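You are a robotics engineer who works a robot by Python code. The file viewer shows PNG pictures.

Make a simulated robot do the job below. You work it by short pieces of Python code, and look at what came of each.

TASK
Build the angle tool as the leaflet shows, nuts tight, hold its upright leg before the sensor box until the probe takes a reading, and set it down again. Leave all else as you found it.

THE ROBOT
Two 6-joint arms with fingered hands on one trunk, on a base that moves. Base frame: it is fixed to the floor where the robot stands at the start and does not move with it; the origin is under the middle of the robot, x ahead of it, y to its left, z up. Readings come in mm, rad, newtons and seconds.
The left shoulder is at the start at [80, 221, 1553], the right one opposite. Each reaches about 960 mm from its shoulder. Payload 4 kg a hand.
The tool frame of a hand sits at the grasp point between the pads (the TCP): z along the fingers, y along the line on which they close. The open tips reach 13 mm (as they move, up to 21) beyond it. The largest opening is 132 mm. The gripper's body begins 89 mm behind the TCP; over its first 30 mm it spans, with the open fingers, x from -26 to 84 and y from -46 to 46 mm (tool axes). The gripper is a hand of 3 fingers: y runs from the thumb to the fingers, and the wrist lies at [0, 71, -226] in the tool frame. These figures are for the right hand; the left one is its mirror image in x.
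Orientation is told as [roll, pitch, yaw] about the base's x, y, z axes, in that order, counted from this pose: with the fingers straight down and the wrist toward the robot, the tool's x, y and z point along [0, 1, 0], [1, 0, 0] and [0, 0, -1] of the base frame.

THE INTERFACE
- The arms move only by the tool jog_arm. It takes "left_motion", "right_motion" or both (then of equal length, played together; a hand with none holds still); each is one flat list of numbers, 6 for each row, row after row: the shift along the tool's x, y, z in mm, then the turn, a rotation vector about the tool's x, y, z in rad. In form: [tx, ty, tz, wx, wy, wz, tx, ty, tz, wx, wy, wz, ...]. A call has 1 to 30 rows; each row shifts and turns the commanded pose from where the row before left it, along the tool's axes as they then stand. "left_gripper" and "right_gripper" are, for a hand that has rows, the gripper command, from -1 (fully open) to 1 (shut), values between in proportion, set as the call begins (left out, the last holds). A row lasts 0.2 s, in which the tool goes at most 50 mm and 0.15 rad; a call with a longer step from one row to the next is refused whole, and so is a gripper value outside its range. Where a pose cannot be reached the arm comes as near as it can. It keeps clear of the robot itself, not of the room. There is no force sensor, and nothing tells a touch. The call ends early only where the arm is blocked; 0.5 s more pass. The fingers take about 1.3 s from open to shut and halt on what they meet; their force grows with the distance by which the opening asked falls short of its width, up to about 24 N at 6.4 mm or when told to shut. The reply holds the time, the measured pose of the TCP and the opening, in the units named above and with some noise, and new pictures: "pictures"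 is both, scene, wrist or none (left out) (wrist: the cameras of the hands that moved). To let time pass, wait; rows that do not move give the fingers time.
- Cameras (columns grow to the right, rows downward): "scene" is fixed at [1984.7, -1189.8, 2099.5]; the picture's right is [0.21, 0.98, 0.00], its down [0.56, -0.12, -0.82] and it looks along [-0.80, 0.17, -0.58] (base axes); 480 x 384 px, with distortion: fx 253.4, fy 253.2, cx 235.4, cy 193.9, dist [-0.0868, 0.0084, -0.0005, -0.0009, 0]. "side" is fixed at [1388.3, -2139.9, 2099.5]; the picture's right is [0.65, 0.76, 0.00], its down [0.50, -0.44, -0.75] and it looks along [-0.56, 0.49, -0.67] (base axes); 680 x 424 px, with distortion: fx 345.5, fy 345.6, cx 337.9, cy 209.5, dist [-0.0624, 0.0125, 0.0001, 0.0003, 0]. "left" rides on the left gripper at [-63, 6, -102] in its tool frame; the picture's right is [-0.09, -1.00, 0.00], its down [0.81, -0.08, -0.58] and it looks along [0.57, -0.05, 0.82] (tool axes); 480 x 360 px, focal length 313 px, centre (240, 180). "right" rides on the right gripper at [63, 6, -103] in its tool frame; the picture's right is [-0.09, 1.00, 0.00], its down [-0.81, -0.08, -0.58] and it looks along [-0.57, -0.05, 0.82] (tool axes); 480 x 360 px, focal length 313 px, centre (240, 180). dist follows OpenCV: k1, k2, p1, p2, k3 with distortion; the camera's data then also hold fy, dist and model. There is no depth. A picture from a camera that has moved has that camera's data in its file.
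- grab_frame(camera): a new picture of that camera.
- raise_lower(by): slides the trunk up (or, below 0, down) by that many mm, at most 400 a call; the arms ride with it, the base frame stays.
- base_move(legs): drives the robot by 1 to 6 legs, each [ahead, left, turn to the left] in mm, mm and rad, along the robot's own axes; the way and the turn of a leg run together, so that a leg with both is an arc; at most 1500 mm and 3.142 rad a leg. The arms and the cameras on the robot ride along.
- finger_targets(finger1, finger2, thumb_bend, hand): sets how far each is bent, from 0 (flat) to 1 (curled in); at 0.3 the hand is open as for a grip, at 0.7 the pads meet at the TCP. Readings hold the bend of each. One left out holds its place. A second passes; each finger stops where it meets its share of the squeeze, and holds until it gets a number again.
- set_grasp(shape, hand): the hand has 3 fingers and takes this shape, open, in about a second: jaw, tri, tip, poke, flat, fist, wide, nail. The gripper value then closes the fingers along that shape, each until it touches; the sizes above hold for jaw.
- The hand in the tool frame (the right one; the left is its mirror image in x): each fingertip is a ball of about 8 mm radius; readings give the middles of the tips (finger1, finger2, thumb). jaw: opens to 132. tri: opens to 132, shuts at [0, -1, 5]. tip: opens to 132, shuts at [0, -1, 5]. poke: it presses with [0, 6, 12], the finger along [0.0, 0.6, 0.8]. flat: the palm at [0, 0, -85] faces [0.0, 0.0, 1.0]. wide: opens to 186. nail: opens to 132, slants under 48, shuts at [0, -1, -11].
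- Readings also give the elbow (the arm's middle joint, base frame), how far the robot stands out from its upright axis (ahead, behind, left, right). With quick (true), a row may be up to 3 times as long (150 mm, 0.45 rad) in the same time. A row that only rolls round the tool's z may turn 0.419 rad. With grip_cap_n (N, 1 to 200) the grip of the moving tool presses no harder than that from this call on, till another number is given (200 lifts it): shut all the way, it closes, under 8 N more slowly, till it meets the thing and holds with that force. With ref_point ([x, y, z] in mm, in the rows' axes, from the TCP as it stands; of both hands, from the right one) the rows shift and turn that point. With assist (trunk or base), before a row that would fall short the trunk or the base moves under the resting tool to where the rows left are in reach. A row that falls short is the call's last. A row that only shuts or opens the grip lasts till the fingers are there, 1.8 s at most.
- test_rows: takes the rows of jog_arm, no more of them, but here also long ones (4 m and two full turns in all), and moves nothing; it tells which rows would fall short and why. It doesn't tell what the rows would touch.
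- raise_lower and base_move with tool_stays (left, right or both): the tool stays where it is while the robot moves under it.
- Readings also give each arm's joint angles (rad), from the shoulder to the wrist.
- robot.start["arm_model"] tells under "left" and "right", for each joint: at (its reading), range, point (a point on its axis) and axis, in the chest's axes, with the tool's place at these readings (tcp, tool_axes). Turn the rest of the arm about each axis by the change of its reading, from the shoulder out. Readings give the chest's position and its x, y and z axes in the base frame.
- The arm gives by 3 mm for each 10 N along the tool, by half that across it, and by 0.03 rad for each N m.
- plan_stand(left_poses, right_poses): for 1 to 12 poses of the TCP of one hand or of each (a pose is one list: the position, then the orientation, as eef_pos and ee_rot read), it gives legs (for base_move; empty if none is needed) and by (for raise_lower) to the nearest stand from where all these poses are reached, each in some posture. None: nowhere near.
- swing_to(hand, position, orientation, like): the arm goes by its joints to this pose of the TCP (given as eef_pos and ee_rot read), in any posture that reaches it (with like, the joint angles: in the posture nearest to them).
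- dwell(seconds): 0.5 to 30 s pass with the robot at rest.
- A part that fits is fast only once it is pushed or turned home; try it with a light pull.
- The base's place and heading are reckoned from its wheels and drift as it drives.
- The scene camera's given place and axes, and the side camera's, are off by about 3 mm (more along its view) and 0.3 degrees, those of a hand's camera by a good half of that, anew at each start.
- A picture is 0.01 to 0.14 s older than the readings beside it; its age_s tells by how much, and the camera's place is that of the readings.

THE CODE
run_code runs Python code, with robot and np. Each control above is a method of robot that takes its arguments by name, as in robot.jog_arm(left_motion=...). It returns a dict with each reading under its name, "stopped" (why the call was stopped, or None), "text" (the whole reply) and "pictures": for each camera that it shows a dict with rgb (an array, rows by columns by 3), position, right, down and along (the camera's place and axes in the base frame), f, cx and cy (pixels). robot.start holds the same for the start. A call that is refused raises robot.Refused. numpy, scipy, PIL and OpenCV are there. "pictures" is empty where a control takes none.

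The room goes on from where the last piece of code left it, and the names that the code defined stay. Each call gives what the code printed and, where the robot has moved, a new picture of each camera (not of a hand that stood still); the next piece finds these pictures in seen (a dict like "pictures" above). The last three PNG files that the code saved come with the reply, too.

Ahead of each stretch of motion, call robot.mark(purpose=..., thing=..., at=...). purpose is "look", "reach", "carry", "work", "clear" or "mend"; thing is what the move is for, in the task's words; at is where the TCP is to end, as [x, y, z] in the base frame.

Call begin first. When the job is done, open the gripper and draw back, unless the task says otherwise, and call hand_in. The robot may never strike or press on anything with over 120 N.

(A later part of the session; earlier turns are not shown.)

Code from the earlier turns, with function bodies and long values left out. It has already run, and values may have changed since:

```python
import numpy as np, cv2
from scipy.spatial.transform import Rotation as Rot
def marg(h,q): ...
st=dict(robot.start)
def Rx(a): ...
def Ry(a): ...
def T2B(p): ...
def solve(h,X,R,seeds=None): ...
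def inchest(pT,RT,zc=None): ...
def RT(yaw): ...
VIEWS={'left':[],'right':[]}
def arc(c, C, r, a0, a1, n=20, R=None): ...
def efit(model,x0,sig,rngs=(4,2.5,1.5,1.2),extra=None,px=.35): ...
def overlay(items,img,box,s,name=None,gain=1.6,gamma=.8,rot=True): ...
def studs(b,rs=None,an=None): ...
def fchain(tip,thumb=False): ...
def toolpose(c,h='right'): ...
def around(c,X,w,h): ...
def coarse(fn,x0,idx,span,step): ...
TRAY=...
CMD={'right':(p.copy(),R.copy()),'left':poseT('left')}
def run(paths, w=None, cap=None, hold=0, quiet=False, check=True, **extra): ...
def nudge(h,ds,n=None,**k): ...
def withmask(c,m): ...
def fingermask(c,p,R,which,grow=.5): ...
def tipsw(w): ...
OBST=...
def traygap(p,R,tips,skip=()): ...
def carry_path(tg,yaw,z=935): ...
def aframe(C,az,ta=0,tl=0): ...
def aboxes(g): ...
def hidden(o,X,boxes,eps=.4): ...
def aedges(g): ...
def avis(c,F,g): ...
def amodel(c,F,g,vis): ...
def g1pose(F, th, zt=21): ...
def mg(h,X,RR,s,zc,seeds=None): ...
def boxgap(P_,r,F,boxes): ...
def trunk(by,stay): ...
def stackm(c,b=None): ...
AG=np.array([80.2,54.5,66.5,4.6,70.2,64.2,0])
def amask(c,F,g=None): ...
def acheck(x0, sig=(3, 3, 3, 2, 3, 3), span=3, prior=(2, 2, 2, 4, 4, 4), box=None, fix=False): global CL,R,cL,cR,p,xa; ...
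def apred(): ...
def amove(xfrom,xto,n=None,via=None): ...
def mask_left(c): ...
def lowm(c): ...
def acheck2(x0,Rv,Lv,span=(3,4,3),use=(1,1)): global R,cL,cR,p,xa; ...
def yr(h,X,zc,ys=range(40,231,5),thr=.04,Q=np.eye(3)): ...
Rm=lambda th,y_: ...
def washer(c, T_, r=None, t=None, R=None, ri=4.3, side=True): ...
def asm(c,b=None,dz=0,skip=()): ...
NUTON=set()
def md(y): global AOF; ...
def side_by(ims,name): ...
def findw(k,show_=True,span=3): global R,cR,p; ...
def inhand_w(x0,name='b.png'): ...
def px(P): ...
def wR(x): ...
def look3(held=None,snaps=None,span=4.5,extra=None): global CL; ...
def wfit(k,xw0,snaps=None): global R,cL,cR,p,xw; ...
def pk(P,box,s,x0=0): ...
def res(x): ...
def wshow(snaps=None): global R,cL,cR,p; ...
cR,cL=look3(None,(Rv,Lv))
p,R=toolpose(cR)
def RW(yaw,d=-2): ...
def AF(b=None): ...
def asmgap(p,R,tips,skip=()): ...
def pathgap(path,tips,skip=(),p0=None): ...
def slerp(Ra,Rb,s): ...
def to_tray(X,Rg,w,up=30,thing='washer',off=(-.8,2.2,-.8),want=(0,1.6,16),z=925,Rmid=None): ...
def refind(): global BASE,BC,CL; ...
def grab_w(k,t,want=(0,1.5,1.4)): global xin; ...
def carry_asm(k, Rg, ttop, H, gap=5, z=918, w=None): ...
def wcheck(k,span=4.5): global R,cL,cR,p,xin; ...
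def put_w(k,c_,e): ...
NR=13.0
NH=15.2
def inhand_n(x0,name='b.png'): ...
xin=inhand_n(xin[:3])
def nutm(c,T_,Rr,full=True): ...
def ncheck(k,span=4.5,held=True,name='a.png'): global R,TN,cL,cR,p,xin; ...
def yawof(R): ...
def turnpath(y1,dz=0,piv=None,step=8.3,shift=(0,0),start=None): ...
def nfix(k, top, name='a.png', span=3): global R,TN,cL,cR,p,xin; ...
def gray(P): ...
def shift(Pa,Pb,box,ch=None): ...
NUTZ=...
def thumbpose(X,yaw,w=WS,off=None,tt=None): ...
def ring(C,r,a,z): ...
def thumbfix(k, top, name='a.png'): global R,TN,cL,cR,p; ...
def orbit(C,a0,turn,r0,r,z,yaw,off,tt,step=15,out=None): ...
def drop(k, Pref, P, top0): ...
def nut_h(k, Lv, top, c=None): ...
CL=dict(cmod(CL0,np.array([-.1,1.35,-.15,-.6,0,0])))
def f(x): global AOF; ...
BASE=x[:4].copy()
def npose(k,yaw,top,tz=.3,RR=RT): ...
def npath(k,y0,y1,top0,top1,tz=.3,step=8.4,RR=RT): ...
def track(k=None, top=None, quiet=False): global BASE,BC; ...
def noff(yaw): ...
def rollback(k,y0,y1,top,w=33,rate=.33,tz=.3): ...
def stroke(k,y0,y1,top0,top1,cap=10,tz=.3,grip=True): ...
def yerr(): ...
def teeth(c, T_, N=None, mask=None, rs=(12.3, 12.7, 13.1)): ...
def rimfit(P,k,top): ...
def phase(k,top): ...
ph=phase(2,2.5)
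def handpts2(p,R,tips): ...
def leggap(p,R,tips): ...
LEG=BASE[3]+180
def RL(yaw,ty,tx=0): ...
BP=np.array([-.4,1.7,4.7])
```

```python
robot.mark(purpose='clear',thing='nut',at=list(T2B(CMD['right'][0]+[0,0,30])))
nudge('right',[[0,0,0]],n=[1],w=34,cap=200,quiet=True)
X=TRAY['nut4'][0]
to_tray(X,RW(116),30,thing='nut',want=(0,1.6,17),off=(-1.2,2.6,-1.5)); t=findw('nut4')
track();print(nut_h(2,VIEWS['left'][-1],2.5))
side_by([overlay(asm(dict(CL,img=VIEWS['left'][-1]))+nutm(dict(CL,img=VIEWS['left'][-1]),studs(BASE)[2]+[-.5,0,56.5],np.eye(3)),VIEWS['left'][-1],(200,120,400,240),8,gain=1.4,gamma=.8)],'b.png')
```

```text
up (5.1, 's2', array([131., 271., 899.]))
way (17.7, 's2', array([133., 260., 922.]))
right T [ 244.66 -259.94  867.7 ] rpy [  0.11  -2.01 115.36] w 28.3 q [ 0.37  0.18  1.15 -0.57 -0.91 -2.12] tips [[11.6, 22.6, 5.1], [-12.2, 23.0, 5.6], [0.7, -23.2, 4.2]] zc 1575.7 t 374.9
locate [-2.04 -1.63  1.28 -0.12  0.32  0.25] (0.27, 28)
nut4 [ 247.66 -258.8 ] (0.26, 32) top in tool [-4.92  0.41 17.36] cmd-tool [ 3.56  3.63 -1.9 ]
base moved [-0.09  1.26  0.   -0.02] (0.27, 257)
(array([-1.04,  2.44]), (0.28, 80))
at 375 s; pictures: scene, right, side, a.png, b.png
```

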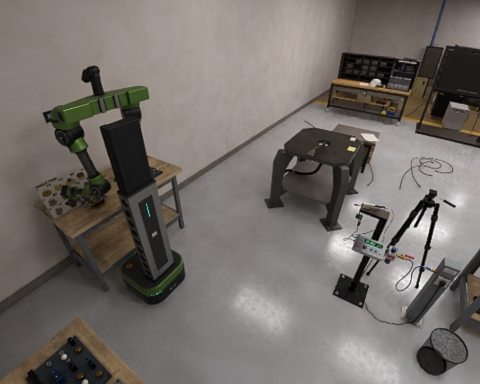

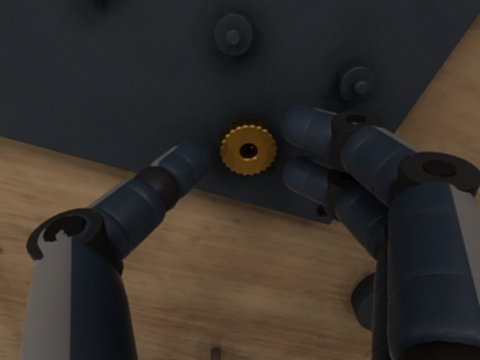

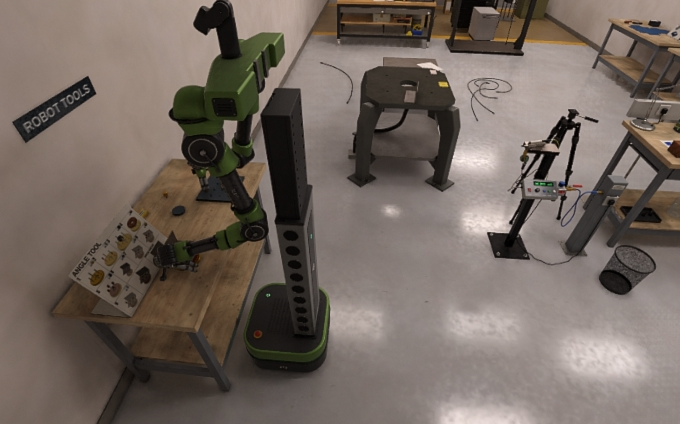

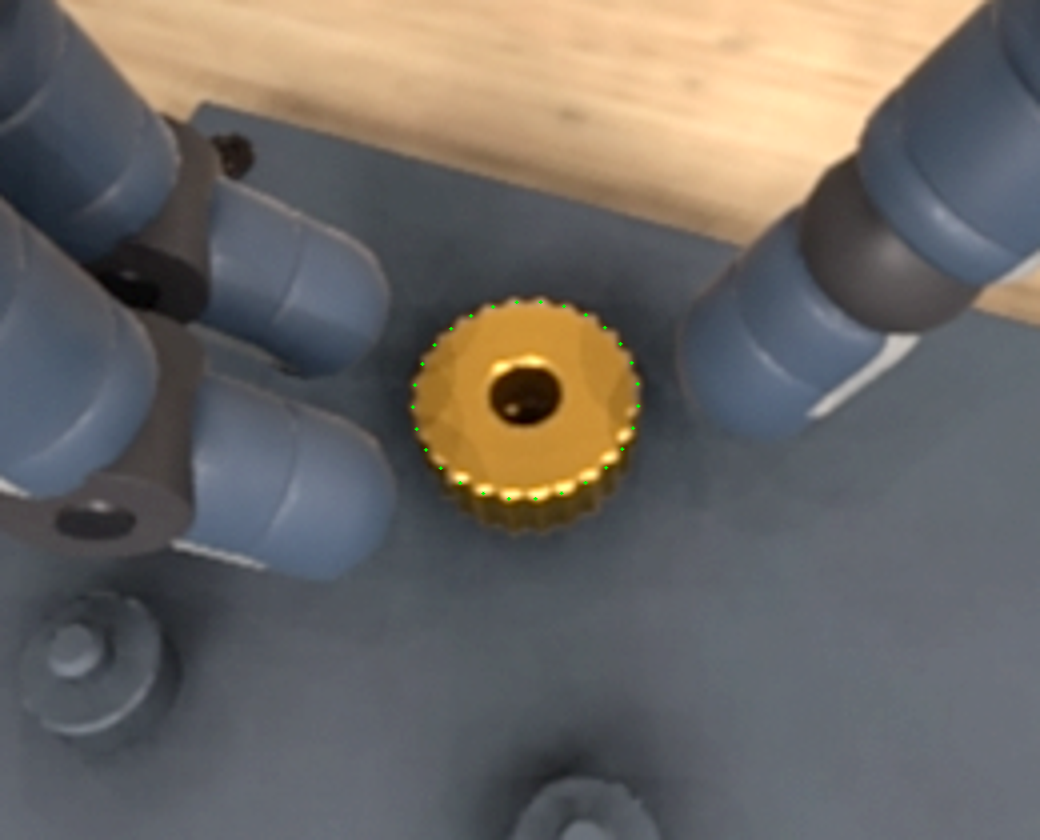

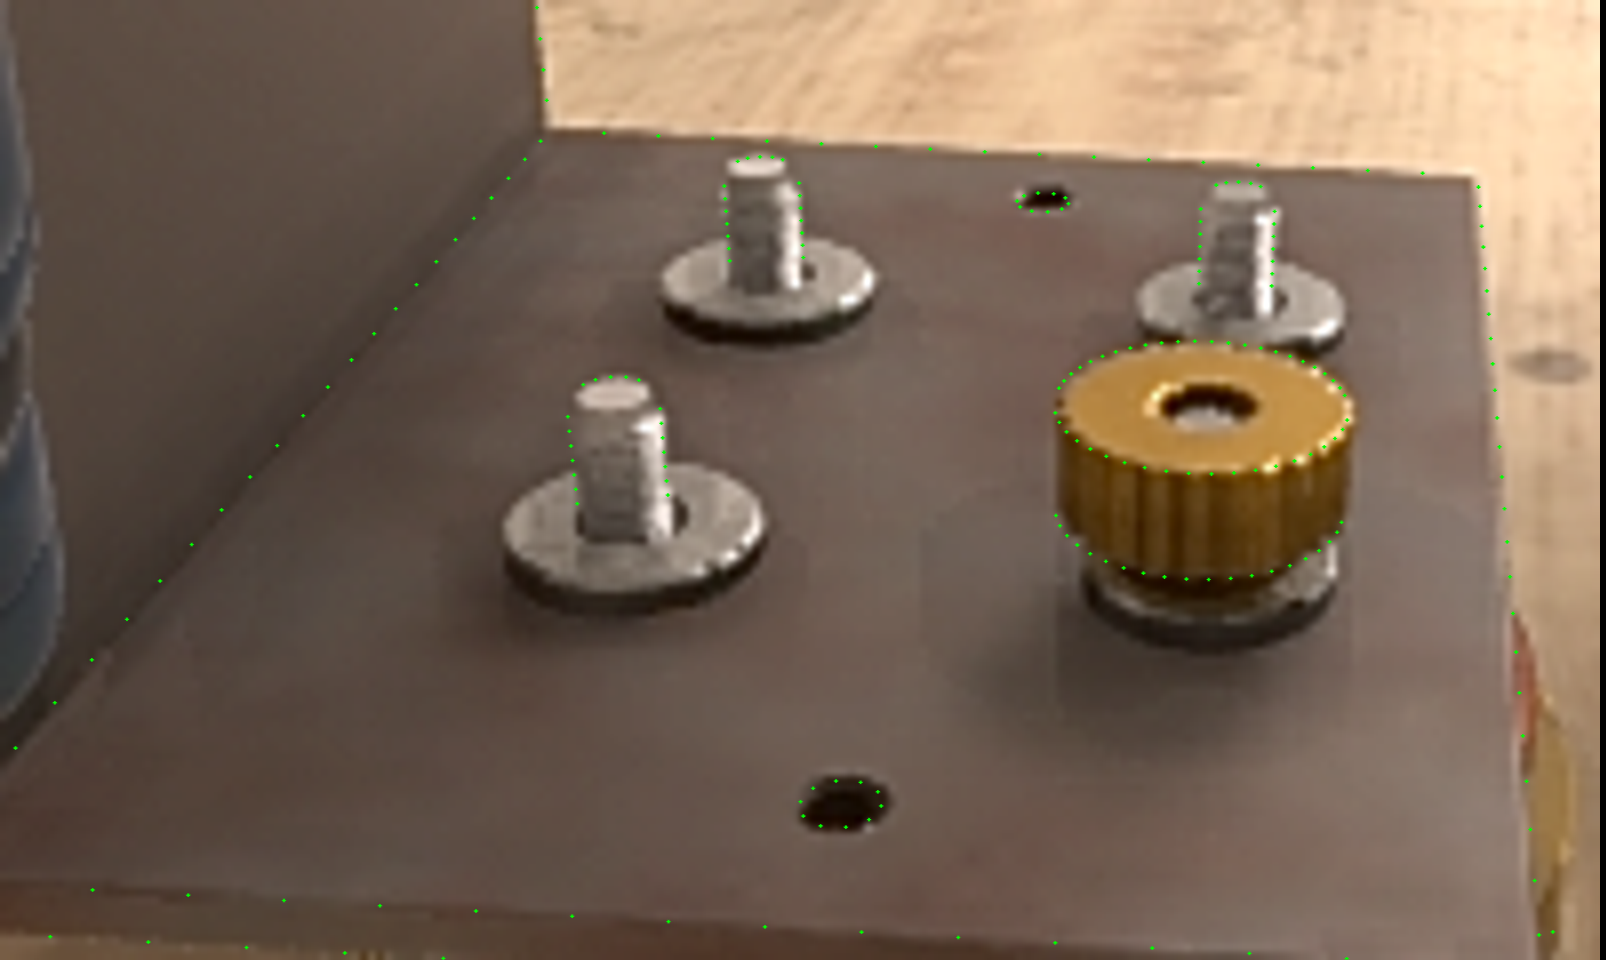

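```python
def grab_n(k,t,want=(-.3,1.5,1.0),first=.7):
    global xin
    want=np.array(want);d=R@(t-want-[0,0,7]);d[:2]*=first;nudge('right',[d*[1,1,.35],d],n=[1,1],quiet=True)
    t=findw(k,False);d=R@(t-want);d[:2]*=.8;nudge('right',[d],n=[2],quiet=True);t=findw(k,False)
    assert np.abs(t-want).max()<1.6
    nudge('right',[[0,0,0]],n=[1],w=0,cap=8,hold=1)
    xin=inhand_n([0,1.5,t[2]]);TRAY.pop(k)
grab_n('nut4',t)
```

```text
locate [-2.23 -0.81  0.83  0.11  0.23  0.2 ] (0.35, 28)
nut4 [ 247.6  -258.79] (0.34, 32) top in tool [-2.89  1.08  8.85] cmd-tool [ 4.76  3.99 -2.77]
locate [-2.56 -0.92  1.   -0.08 -0.04  0.16] (0.32, 26)
nut4 [ 247.68 -258.76] (0.29, 30) top in tool [-1.28  2.18  1.31] cmd-tool [ 4.8   4.81 -3.06]
right T [ 249.76 -260.29  852.  ] rpy [  0.11  -2.01 115.36] w 16.9 q [ 0.36  0.21  1.06 -0.6  -0.85 -2.07] tips [[11.5, 16.9, 4.3], [-11.9, 18.0, 6.4], [0.6, -16.1, 3.4]] zc 1575.7 t 377.9
top in tool [-1.67  2.16  0.93] tilt [-1.49  0.89] (0.26, 41)
at 378 s; pictures: scene, right, side, b.png
```

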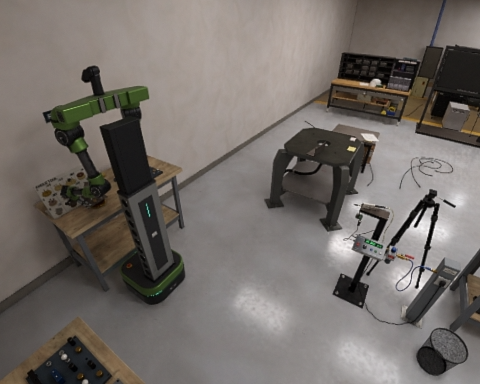

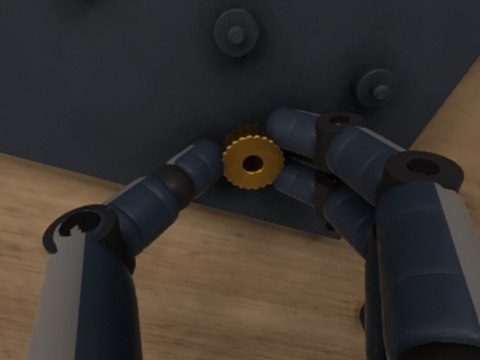

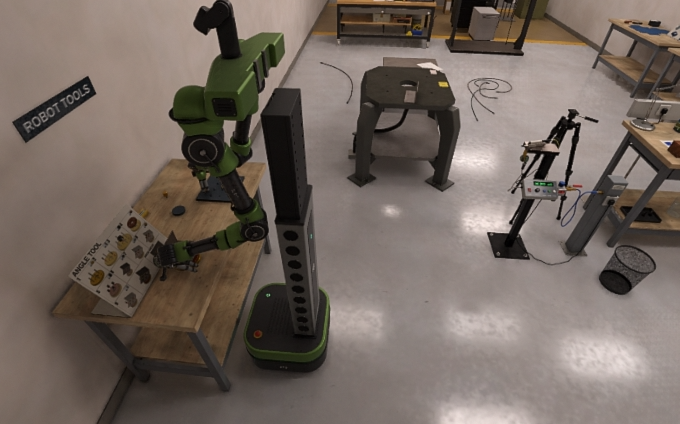

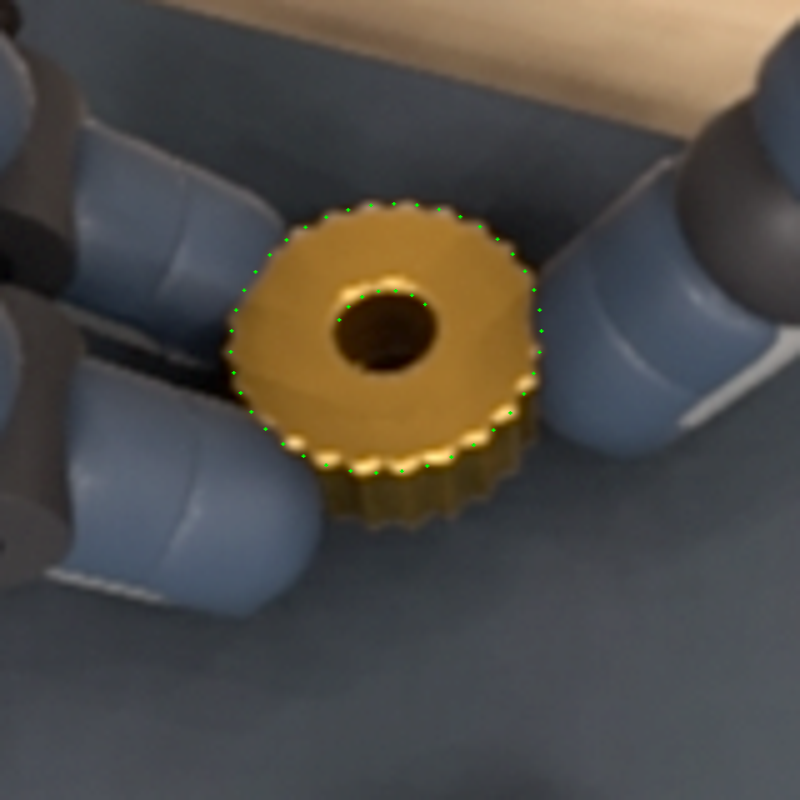

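```python
robot.mark(purpose='carry',thing='nut',at=list(T2B(studs(BASE)[0]+[0,0,70])))
nudge('right',[[0,0,5],[0,0,13],[0,0,28]],n=[1,1,1]); xin=inhand_n([-.4,2.1,-1.0])
assert np.abs(xin[3:]).max()<5 and st['right_grip_width']>14.5
COFF=np.array([-2.6,2.7,.6])
carry_asm(0,RW(116),xin[:3],NH,gap=5); track(); e=ncheck(0)
```

```text
right T [ 250.4  -260.35  880.4 ] rpy [  0.11  -1.83 115.3 ] w 16.8 q [ 0.36  0.18  1.19 -0.56 -0.94 -2.14] tips [[11.4, 16.0, 4.9], [-11.9, 18.0, 6.4], [0.6, -16.1, 3.4]] zc 1575.7 t 379.1
top in tool [-0.77  2.04 -0.41] tilt [-0.12  0.8 ] (0.35, 36)
way (11.9, 'leg', array([186., 219., 908.]))
right T [190.2  217.77 907.8 ] rpy [  0.23  -1.83 115.3 ] w 16.8 q [-0.75  0.28  1.14 -0.63 -1.64 -1.23] tips [[11.4, 16.0, 4.9], [-12.3, 17.4, 4.2], [0.6, -16.1, 3.4]] zc 1576.3 t 383.1
base moved [ 0.15 -1.38  0.    0.05] (0.26, 235)
locate [-0.92 -2.6  -0.23  1.58  1.62  8.18] (0.24, 81)
locate [ 0.62 -0.43  0.54  2.93 -2.06 -2.29] (0.26, 211)
in tool [-1.3   1.86 -0.1  -0.16 -0.92] (0.3, 43) 
top - stud top [ 1.28  0.85 19.7 ] bottom - stud top [1.33 1.09 4.5 ] cmd-tool [-3.45  3.29  0.79] {'leg': 11.7, 'plate': 24.1, 's0': 12.6, 's1': 26.5, 's2': 33.9, 's3': 28.4}
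at 383 s; pictures: scene, right, side, b.png, a.png
```

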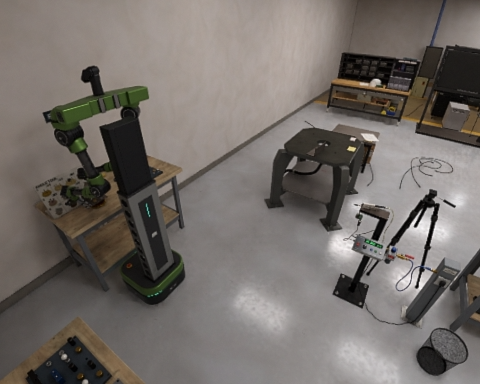

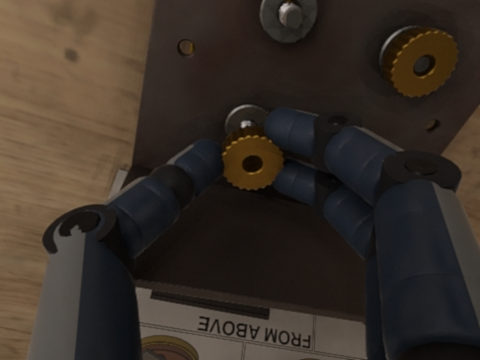

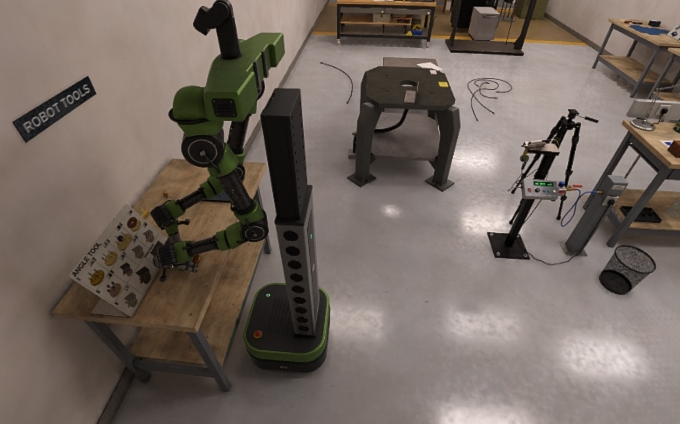

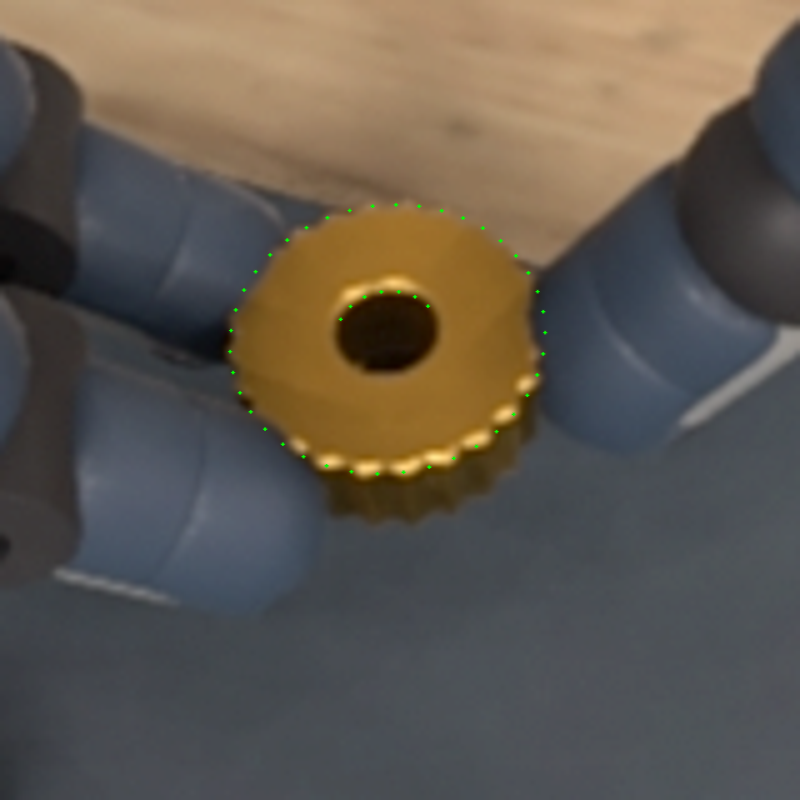

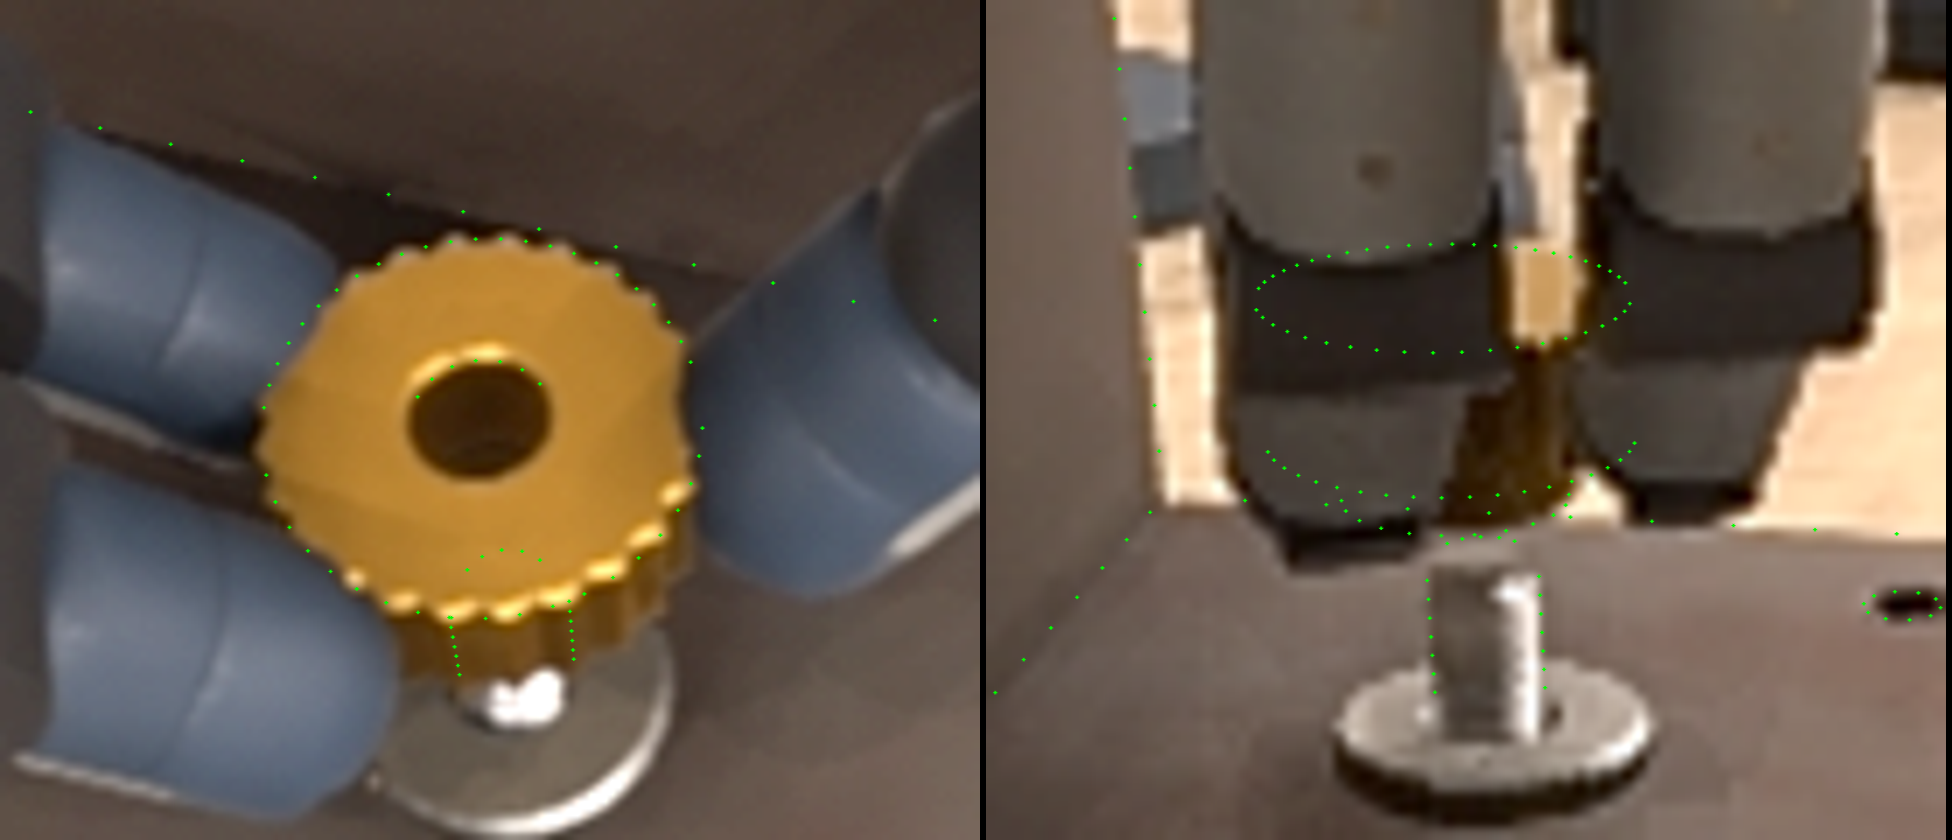

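```python
nudge('right',[[-.7,-1.1,-4]],n=[2]); e=ncheck(0,span=2.25)
```

```text
right T [189.58 215.99 904.8 ] rpy [  0.11  -1.83 115.3 ] w 16.8 q [-0.75  0.28  1.13 -0.63 -1.63 -1.23] tips [[11.4, 16.0, 4.9], [-12.3, 17.4, 4.2], [0.6, -16.1, 3.4]] zc 1576.3 t 383.8
locate [-1.75 -1.91 -0.08  1.43  1.87  7.01] (0.27, 78)
locate [ 0.6  -0.64  0.59  2.97 -1.65 -2.2 ] (0.28, 217)
in tool [-2.39  1.87  1.75 -2.54 -0.49] (0.3, 43) 
top - stud top [ 1.5  -0.33 14.44] bottom - stud top [ 2.17 -0.2  -0.74] cmd-tool [-3.42  3.9   0.19] {'leg': 11.8, 'plate': 20.7, 's0': 10.6, 's1': 25.4, 's2': 32.2, 's3': 26.0}
at 384 s; pictures: scene, right, side, a.png
```

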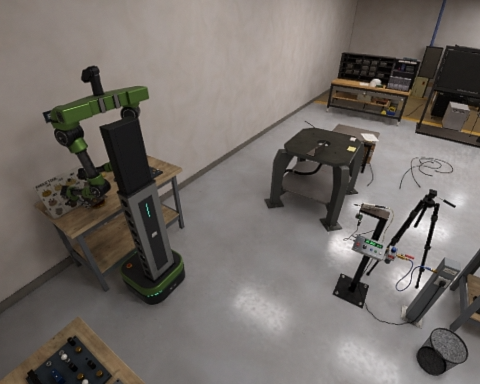

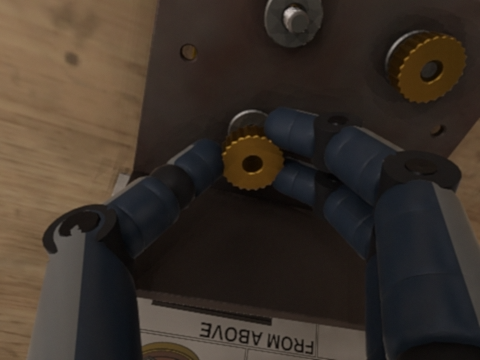

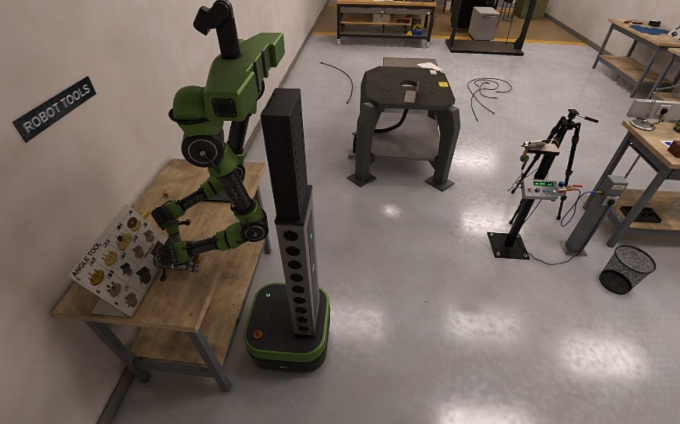

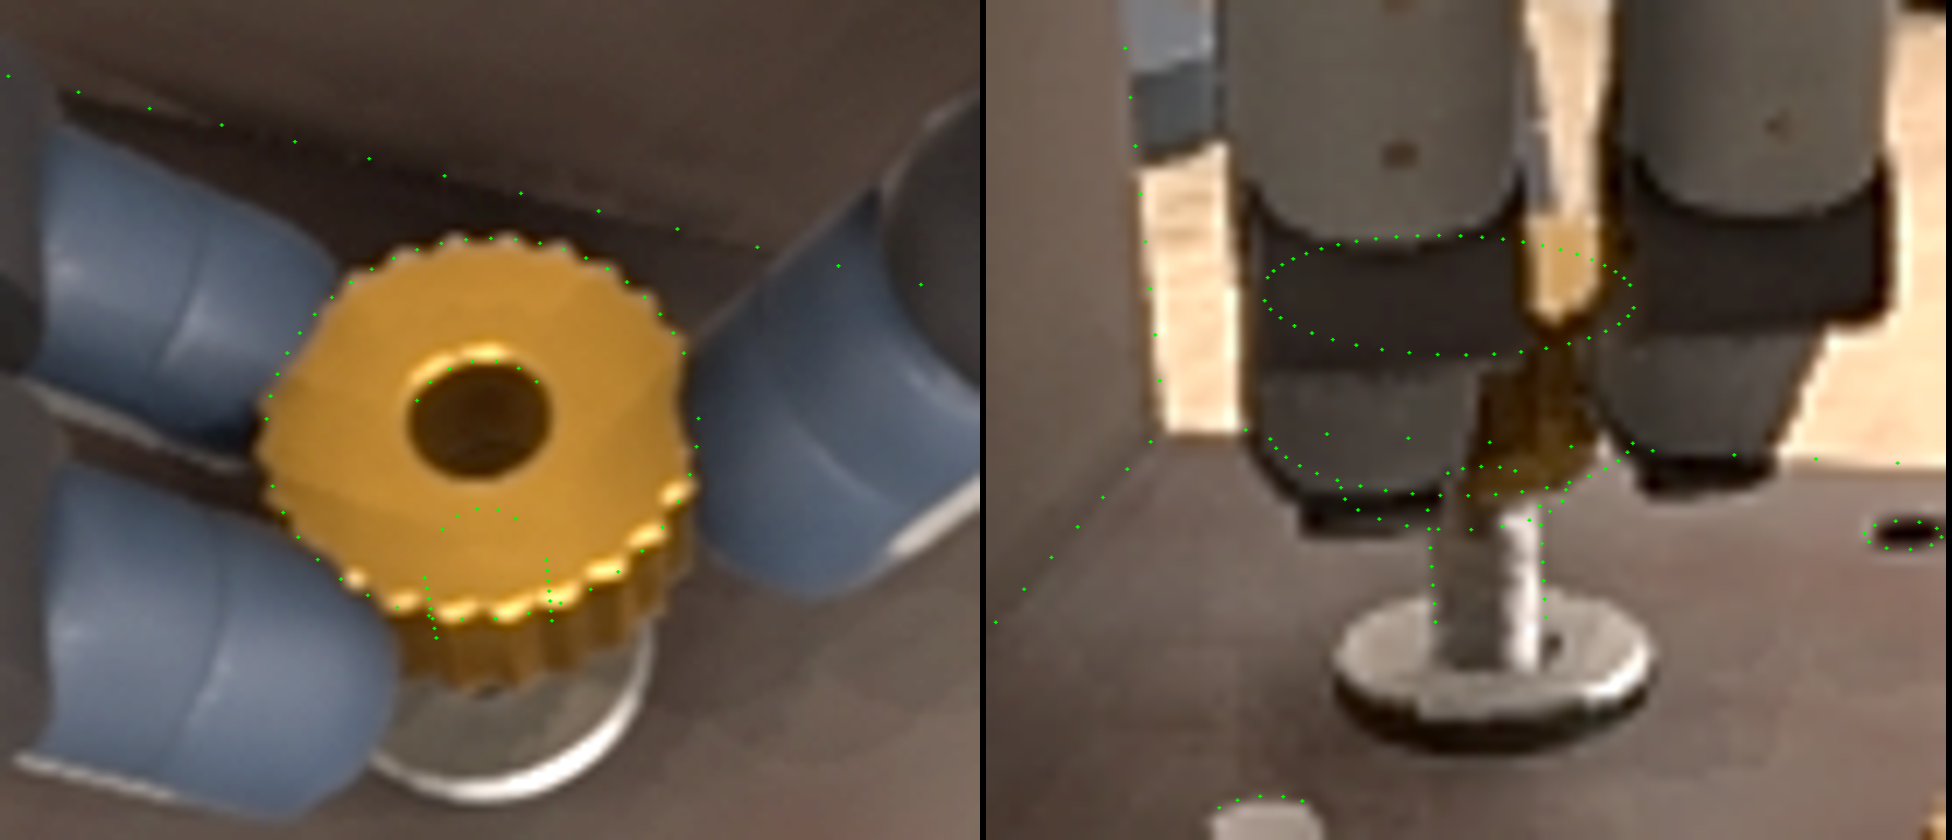

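```python
def ncheck2(k,z,snaps=None,span=2.25,name='a.png'):
    global cR,cL,p,R,xin,TN
    cR,cL=look3((xin[:3],NR,NH),snaps=snaps,span=span);p,R=toolpose(cR);S=studs(BASE)[k]+[0,0,54]
    a=withmask(cR,fingermask(cR,p,R,[0],.2));Rr=np.eye(3)
    f=lambda x:nutm(a,p+R@np.r_[x,z],Rr)
    x0=coarse(f,xin[:2],(0,1),(2.25,2.25),(.75,.75));x,sd,q=efit(f,x0,[1,1],(1.5,1.2,1));xin=np.r_[x,z,0,0];T_=p+R@xin[:3];e=T_-[0,0,NH]-S;TN=T_
    print('in tool',xin[:3],q,'bottom - stud top',e,'cmd-tool',CMD['right'][0]-p,'leg',round(leggap(p,R,np.array(st['right_fingertips'])),1))
    it=nutm(cR,T_,Rr)+nutm(cL,T_,Rr)+[(cL,arc(cL,T_-Rr@[0,0,NH],8,-90,90,12,Rr))]+asm(cR)+asm(cL)
    side_by([overlay(it,cR['img'],around(cR,T_,70,60),7,gain=1.9),overlay(it,cL['img'],around(cL,T_-[0,0,9],40,35),12,gain=1.5,gamma=.75)],name);return e
xin=np.array([-.9,1.9,-.7,0,0]);e=ncheck2(0,-.7)
```

```text
locate [-1.71 -1.88 -0.04  1.81  1.8   7.06] (0.24, 76)
locate [ 0.6  -0.64  0.61  3.06 -1.68 -2.11] (0.28, 219)
in tool [-0.89  1.82 -0.7 ] (0.28, 41) bottom - stud top [ 0.21 -1.1   1.71] cmd-tool [-3.42  3.89  0.17] leg 9.8
at 384 s; pictures: a.png
```

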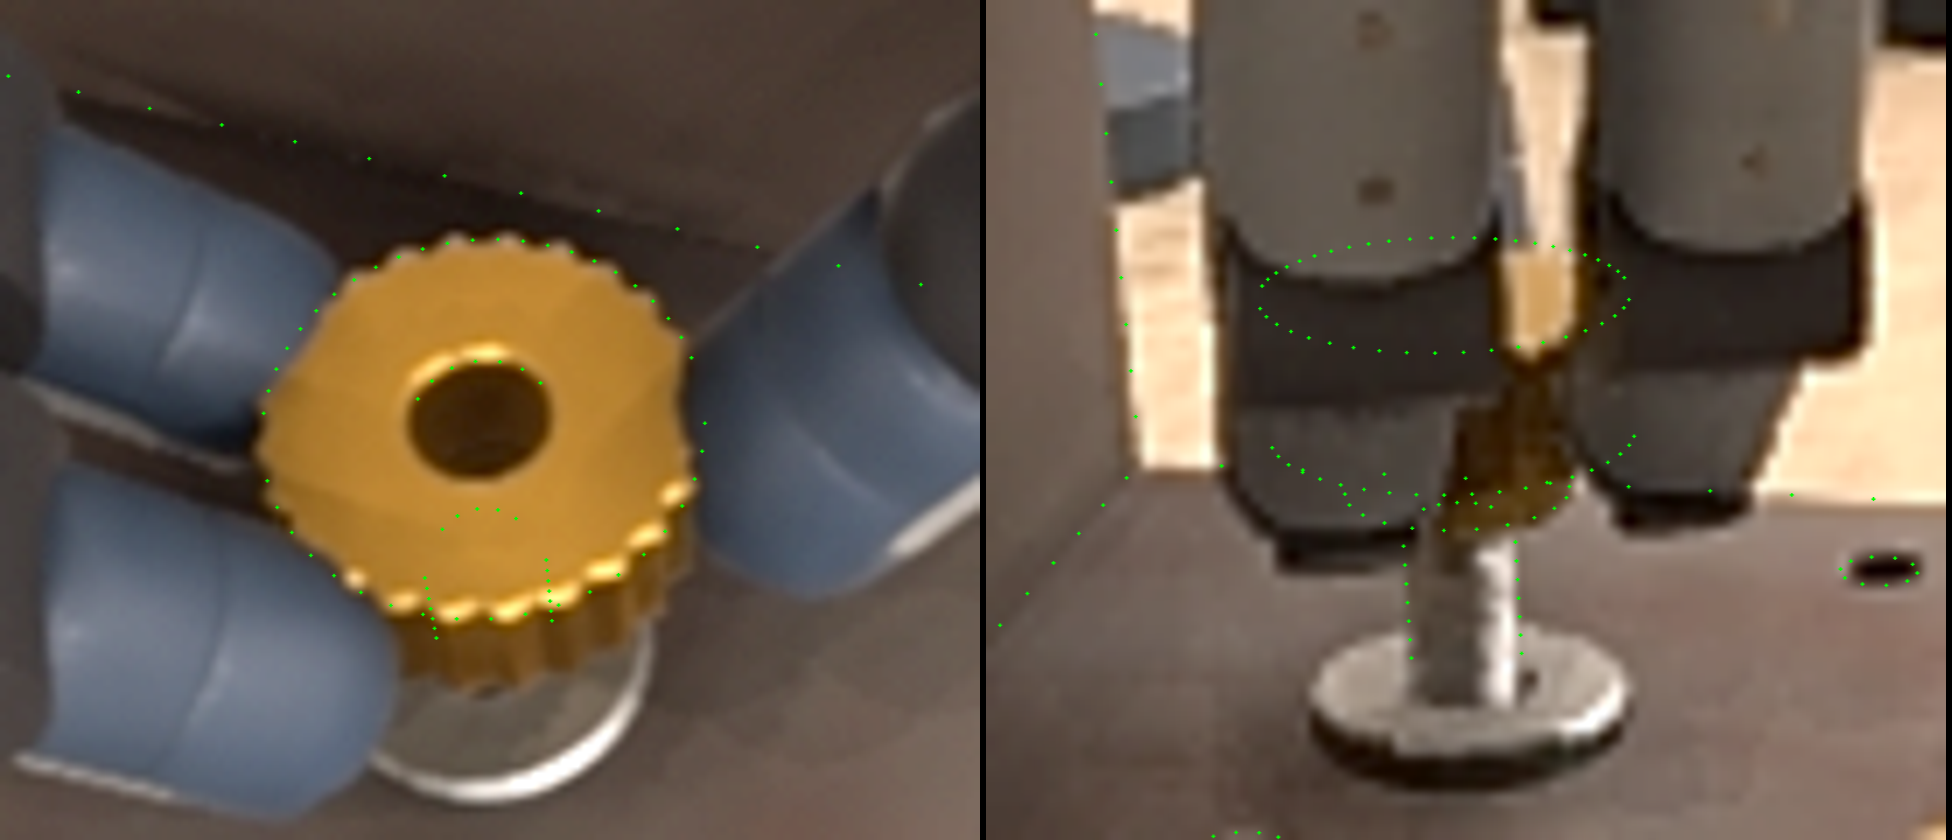

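```python
nudge('right',[[-.3,.6,-.5],[-.3,.6,-4.5]],n=[1,2]); e=ncheck2(0,-.3)
x0=xin.copy()
if np.hypot(*e[:2])<1.3 and e[2]<-2.2:
    nudge('right',[[-e[0]*.5,-e[1]*.5,-(8.8+e[2])]],n=[3]); e=ncheck2(0,-.3,name='b.png')
```

```text
right T [187.52 216.6  898.5 ] rpy [  0.23  -1.83 115.3 ] w 17.5 q [-0.75  0.28  1.11 -0.63 -1.62 -1.22] tips [[11.4, 16.0, 4.9], [-12.3, 17.4, 4.2], [0.6, -16.1, 3.4]] zc 1576.3 t 384.9
locate [ 0.58 -2.49 -0.07  2.55  2.46  5.75] (0.22, 71)
locate [ 0.47 -0.42  0.5   2.85 -0.8  -2.77] (0.27, 225)
in tool [-1.49  1.92 -0.3 ] (0.37, 43) bottom - stud top [ 0.49 -0.09 -3.34] cmd-tool [-3.53  3.86  0.33] leg 9.6
right T [188.1  215.76 895.2 ] rpy [  0.11  -1.83 115.3 ] w 17.8 q [-0.75  0.29  1.09 -0.63 -1.6  -1.21] tips [[12.3, 15.3, 5.0], [-12.1, 17.5, 5.4], [0.6, -16.1, 3.4]] zc 1576.6 t 386.0
locate [ 0.37 -1.46 -0.63  7.45  2.75  6.29] (0.25, 72)
locate [ 1.13 -0.39  0.02  2.11 -1.66 -2.7 ] (0.25, 215)
in tool [-1.85  1.8  -0.3 ] (0.27, 45) bottom - stud top [ 0.76  0.47 -8.63] cmd-tool [-3.66  3.38  0.14] leg 9.5
at 386 s; pictures: scene, right, side, a.png, b.png
```

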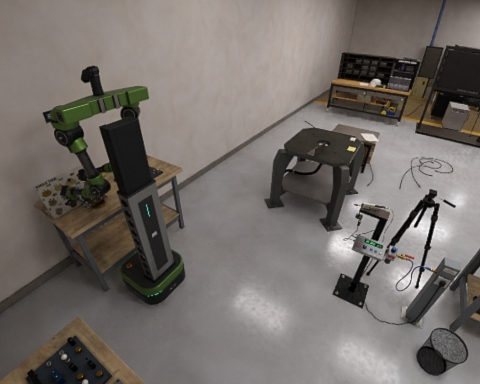

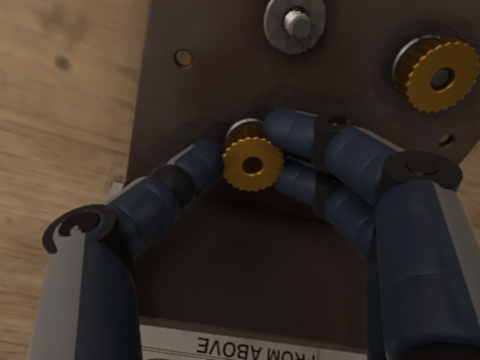

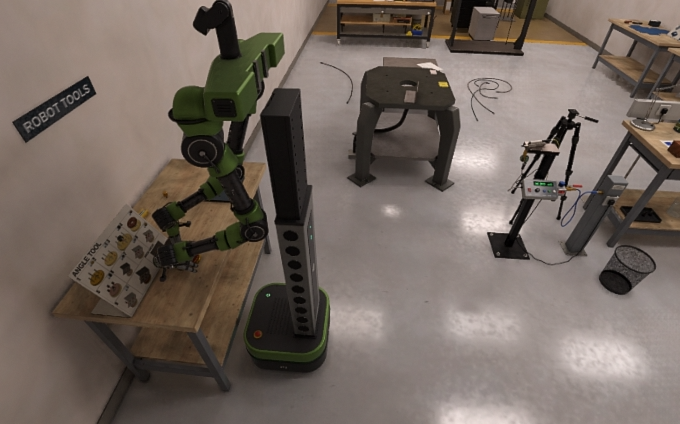

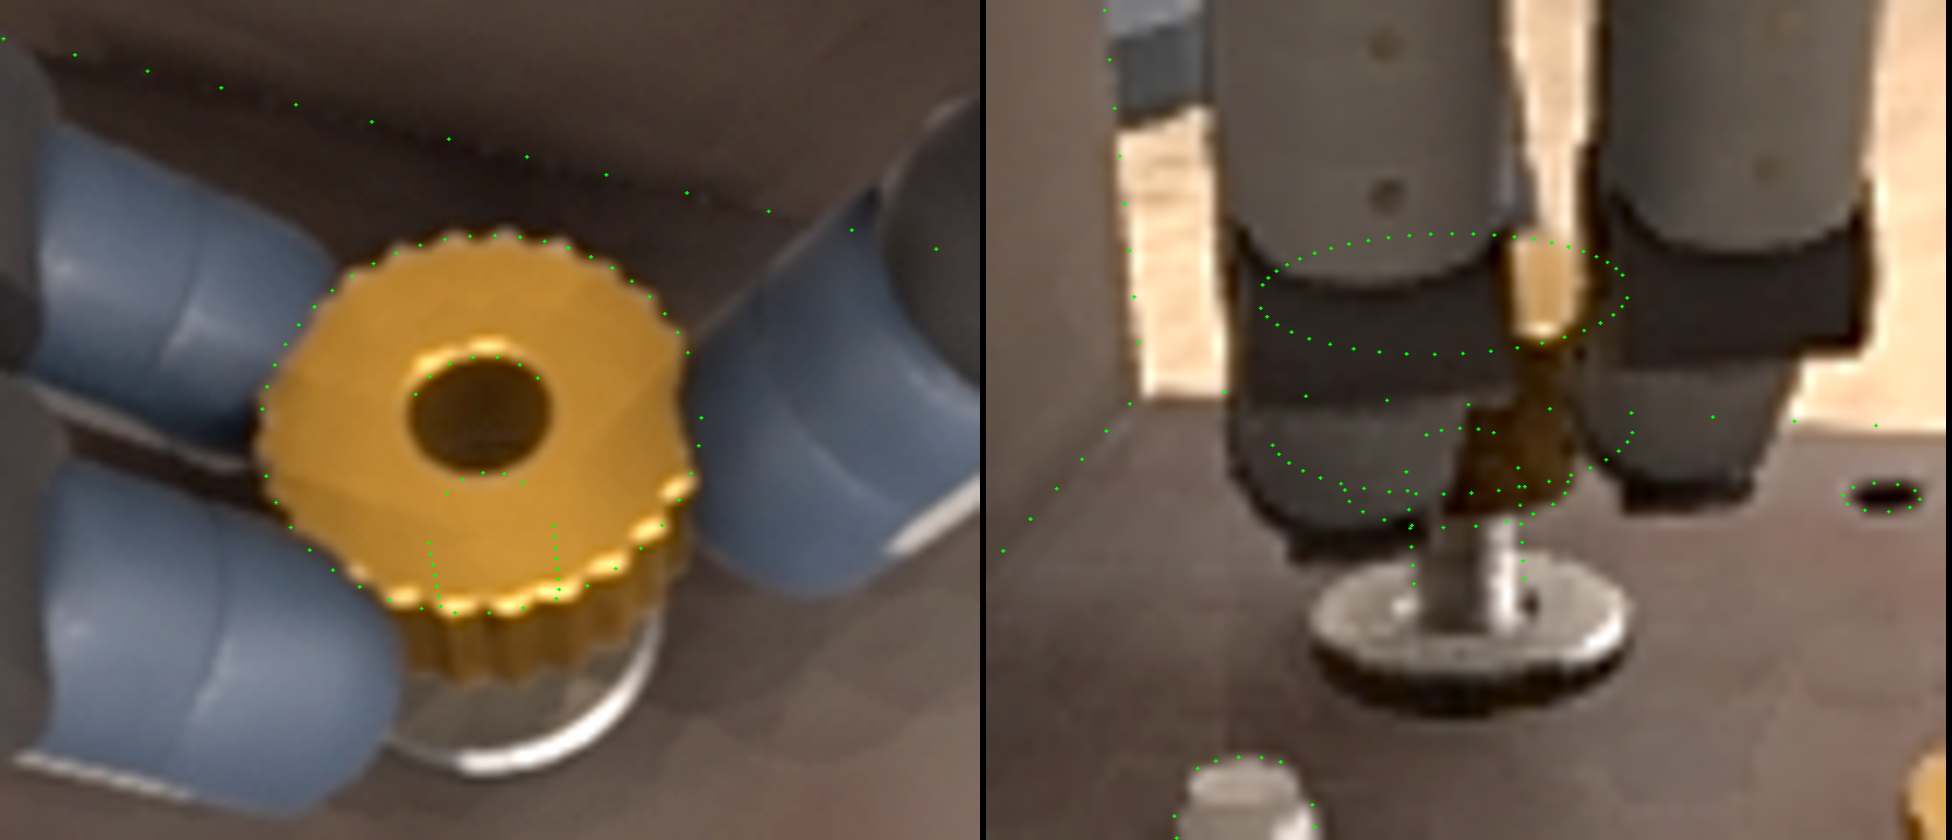

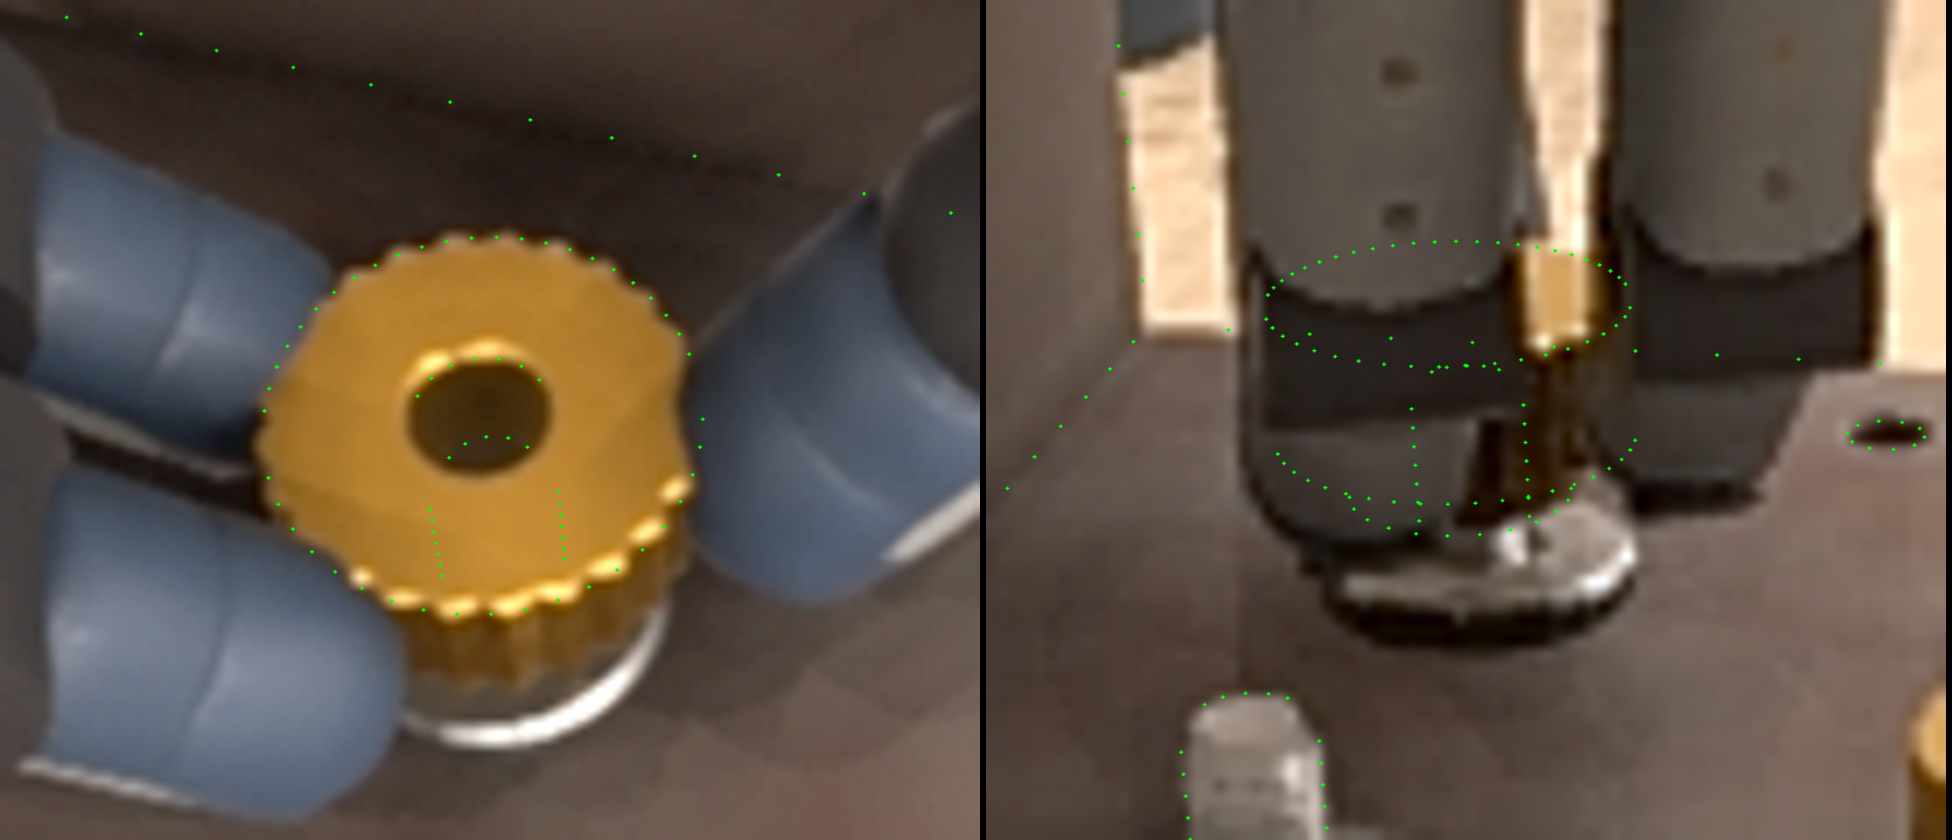

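```python
LEG=BASE[3]+180;BP=np.array([-.6,1.8,4.7]);ROFF=np.array([-3.2,3.2,.6]);TY=15
def rpose(k,yaw,top,ty=TY,dep=4.5):
    Rg=RL(yaw,-ty);return (studs(BASE)[k]+[0,0,54+top-dep]+ROFF-Rg@BP,Rg)
def rpath(k,y0,y1,top0,top1,ty0=TY,ty1=TY,dep=4.5):
    a,b=rpose(k,y0,top0,ty0,dep),rpose(k,y1,top1,ty1,dep);n=int(np.ceil(max(np.radians(abs(y1-y0)),1e-3)/.148))
    while True:
        o=[rpose(k,y0+(y1-y0)*i/n,top0+(top1-top0)*i/n,ty0+(ty1-ty0)*i/n,dep) for i in range(n+1)]
        if max(np.linalg.norm(Rot.from_matrix(o[i][1].T@o[i+1][1]).as_rotvec()) for i in range(n))<.149: return o[1:]
        n+=1
robot.mark(purpose='work',thing='nut',at=list(T2B(CMD['right'][0])))
path=turnpath(LEG-14,dz=-1.2,piv=[-1.2,1.8,4.5]);print([round(leggap(a-ROFF,b,tipsw(29)),1) for a,b in path])
run({'right':path});track();NUTON.add(0);NUTZ[0]=895.3
e=ncheck2(0,-.8,name='b.png')
path=rpath(0,LEG-14,LEG+40,6.6,7.1,0,TY);print(CMD['right'][0],path[0][0],[round(leggap(a-ROFF,b,tipsw(29)),1) for a,b in path],pathgap(path,tipsw(29),skip=(0,)))
```

```text
[np.float64(14.4), np.float64(21.6), np.float64(18.0), np.float64(12.2), np.float64(6.7)]
right T [185.89 217.35 893.8 ] rpy [-0.46 -1.78 76.97] w 18.1 q [-0.71  0.4   0.92 -0.4  -1.86 -0.63] tips [[11.9, 14.7, 4.0], [-12.1, 17.5, 5.4], [0.6, -16.1, 3.4]] zc 1576.6 t 387.6
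base moved [-0.41 -0.32  0.   -0.23] (0.3, 188)
locate [ 0.08 -1.47 -1.2  -1.88 -5.48  8.61] (0.18, 95)
locate [ 0.16 -0.36  0.25  1.79 -0.34 -1.33] (0.29, 188)
in tool [-1.81  2.13 -0.8 ] (0.44, 41) bottom - stud top [ 0.96 -0.03 -8.91] cmd-tool [-3.38  4.15 -0.25] leg 6.3
[183.18 218.93 893.22] [183.73 217.88 895.51] [np.float64(13.0), np.float64(20.9), np.float64(23.8), np.float64(20.4), np.float64(15.0), np.float64(9.7), np.float64(4.4)] (6.9, 'leg', array([185., 217., 896.]))
at 388 s; pictures: scene, right, side, b.png
```

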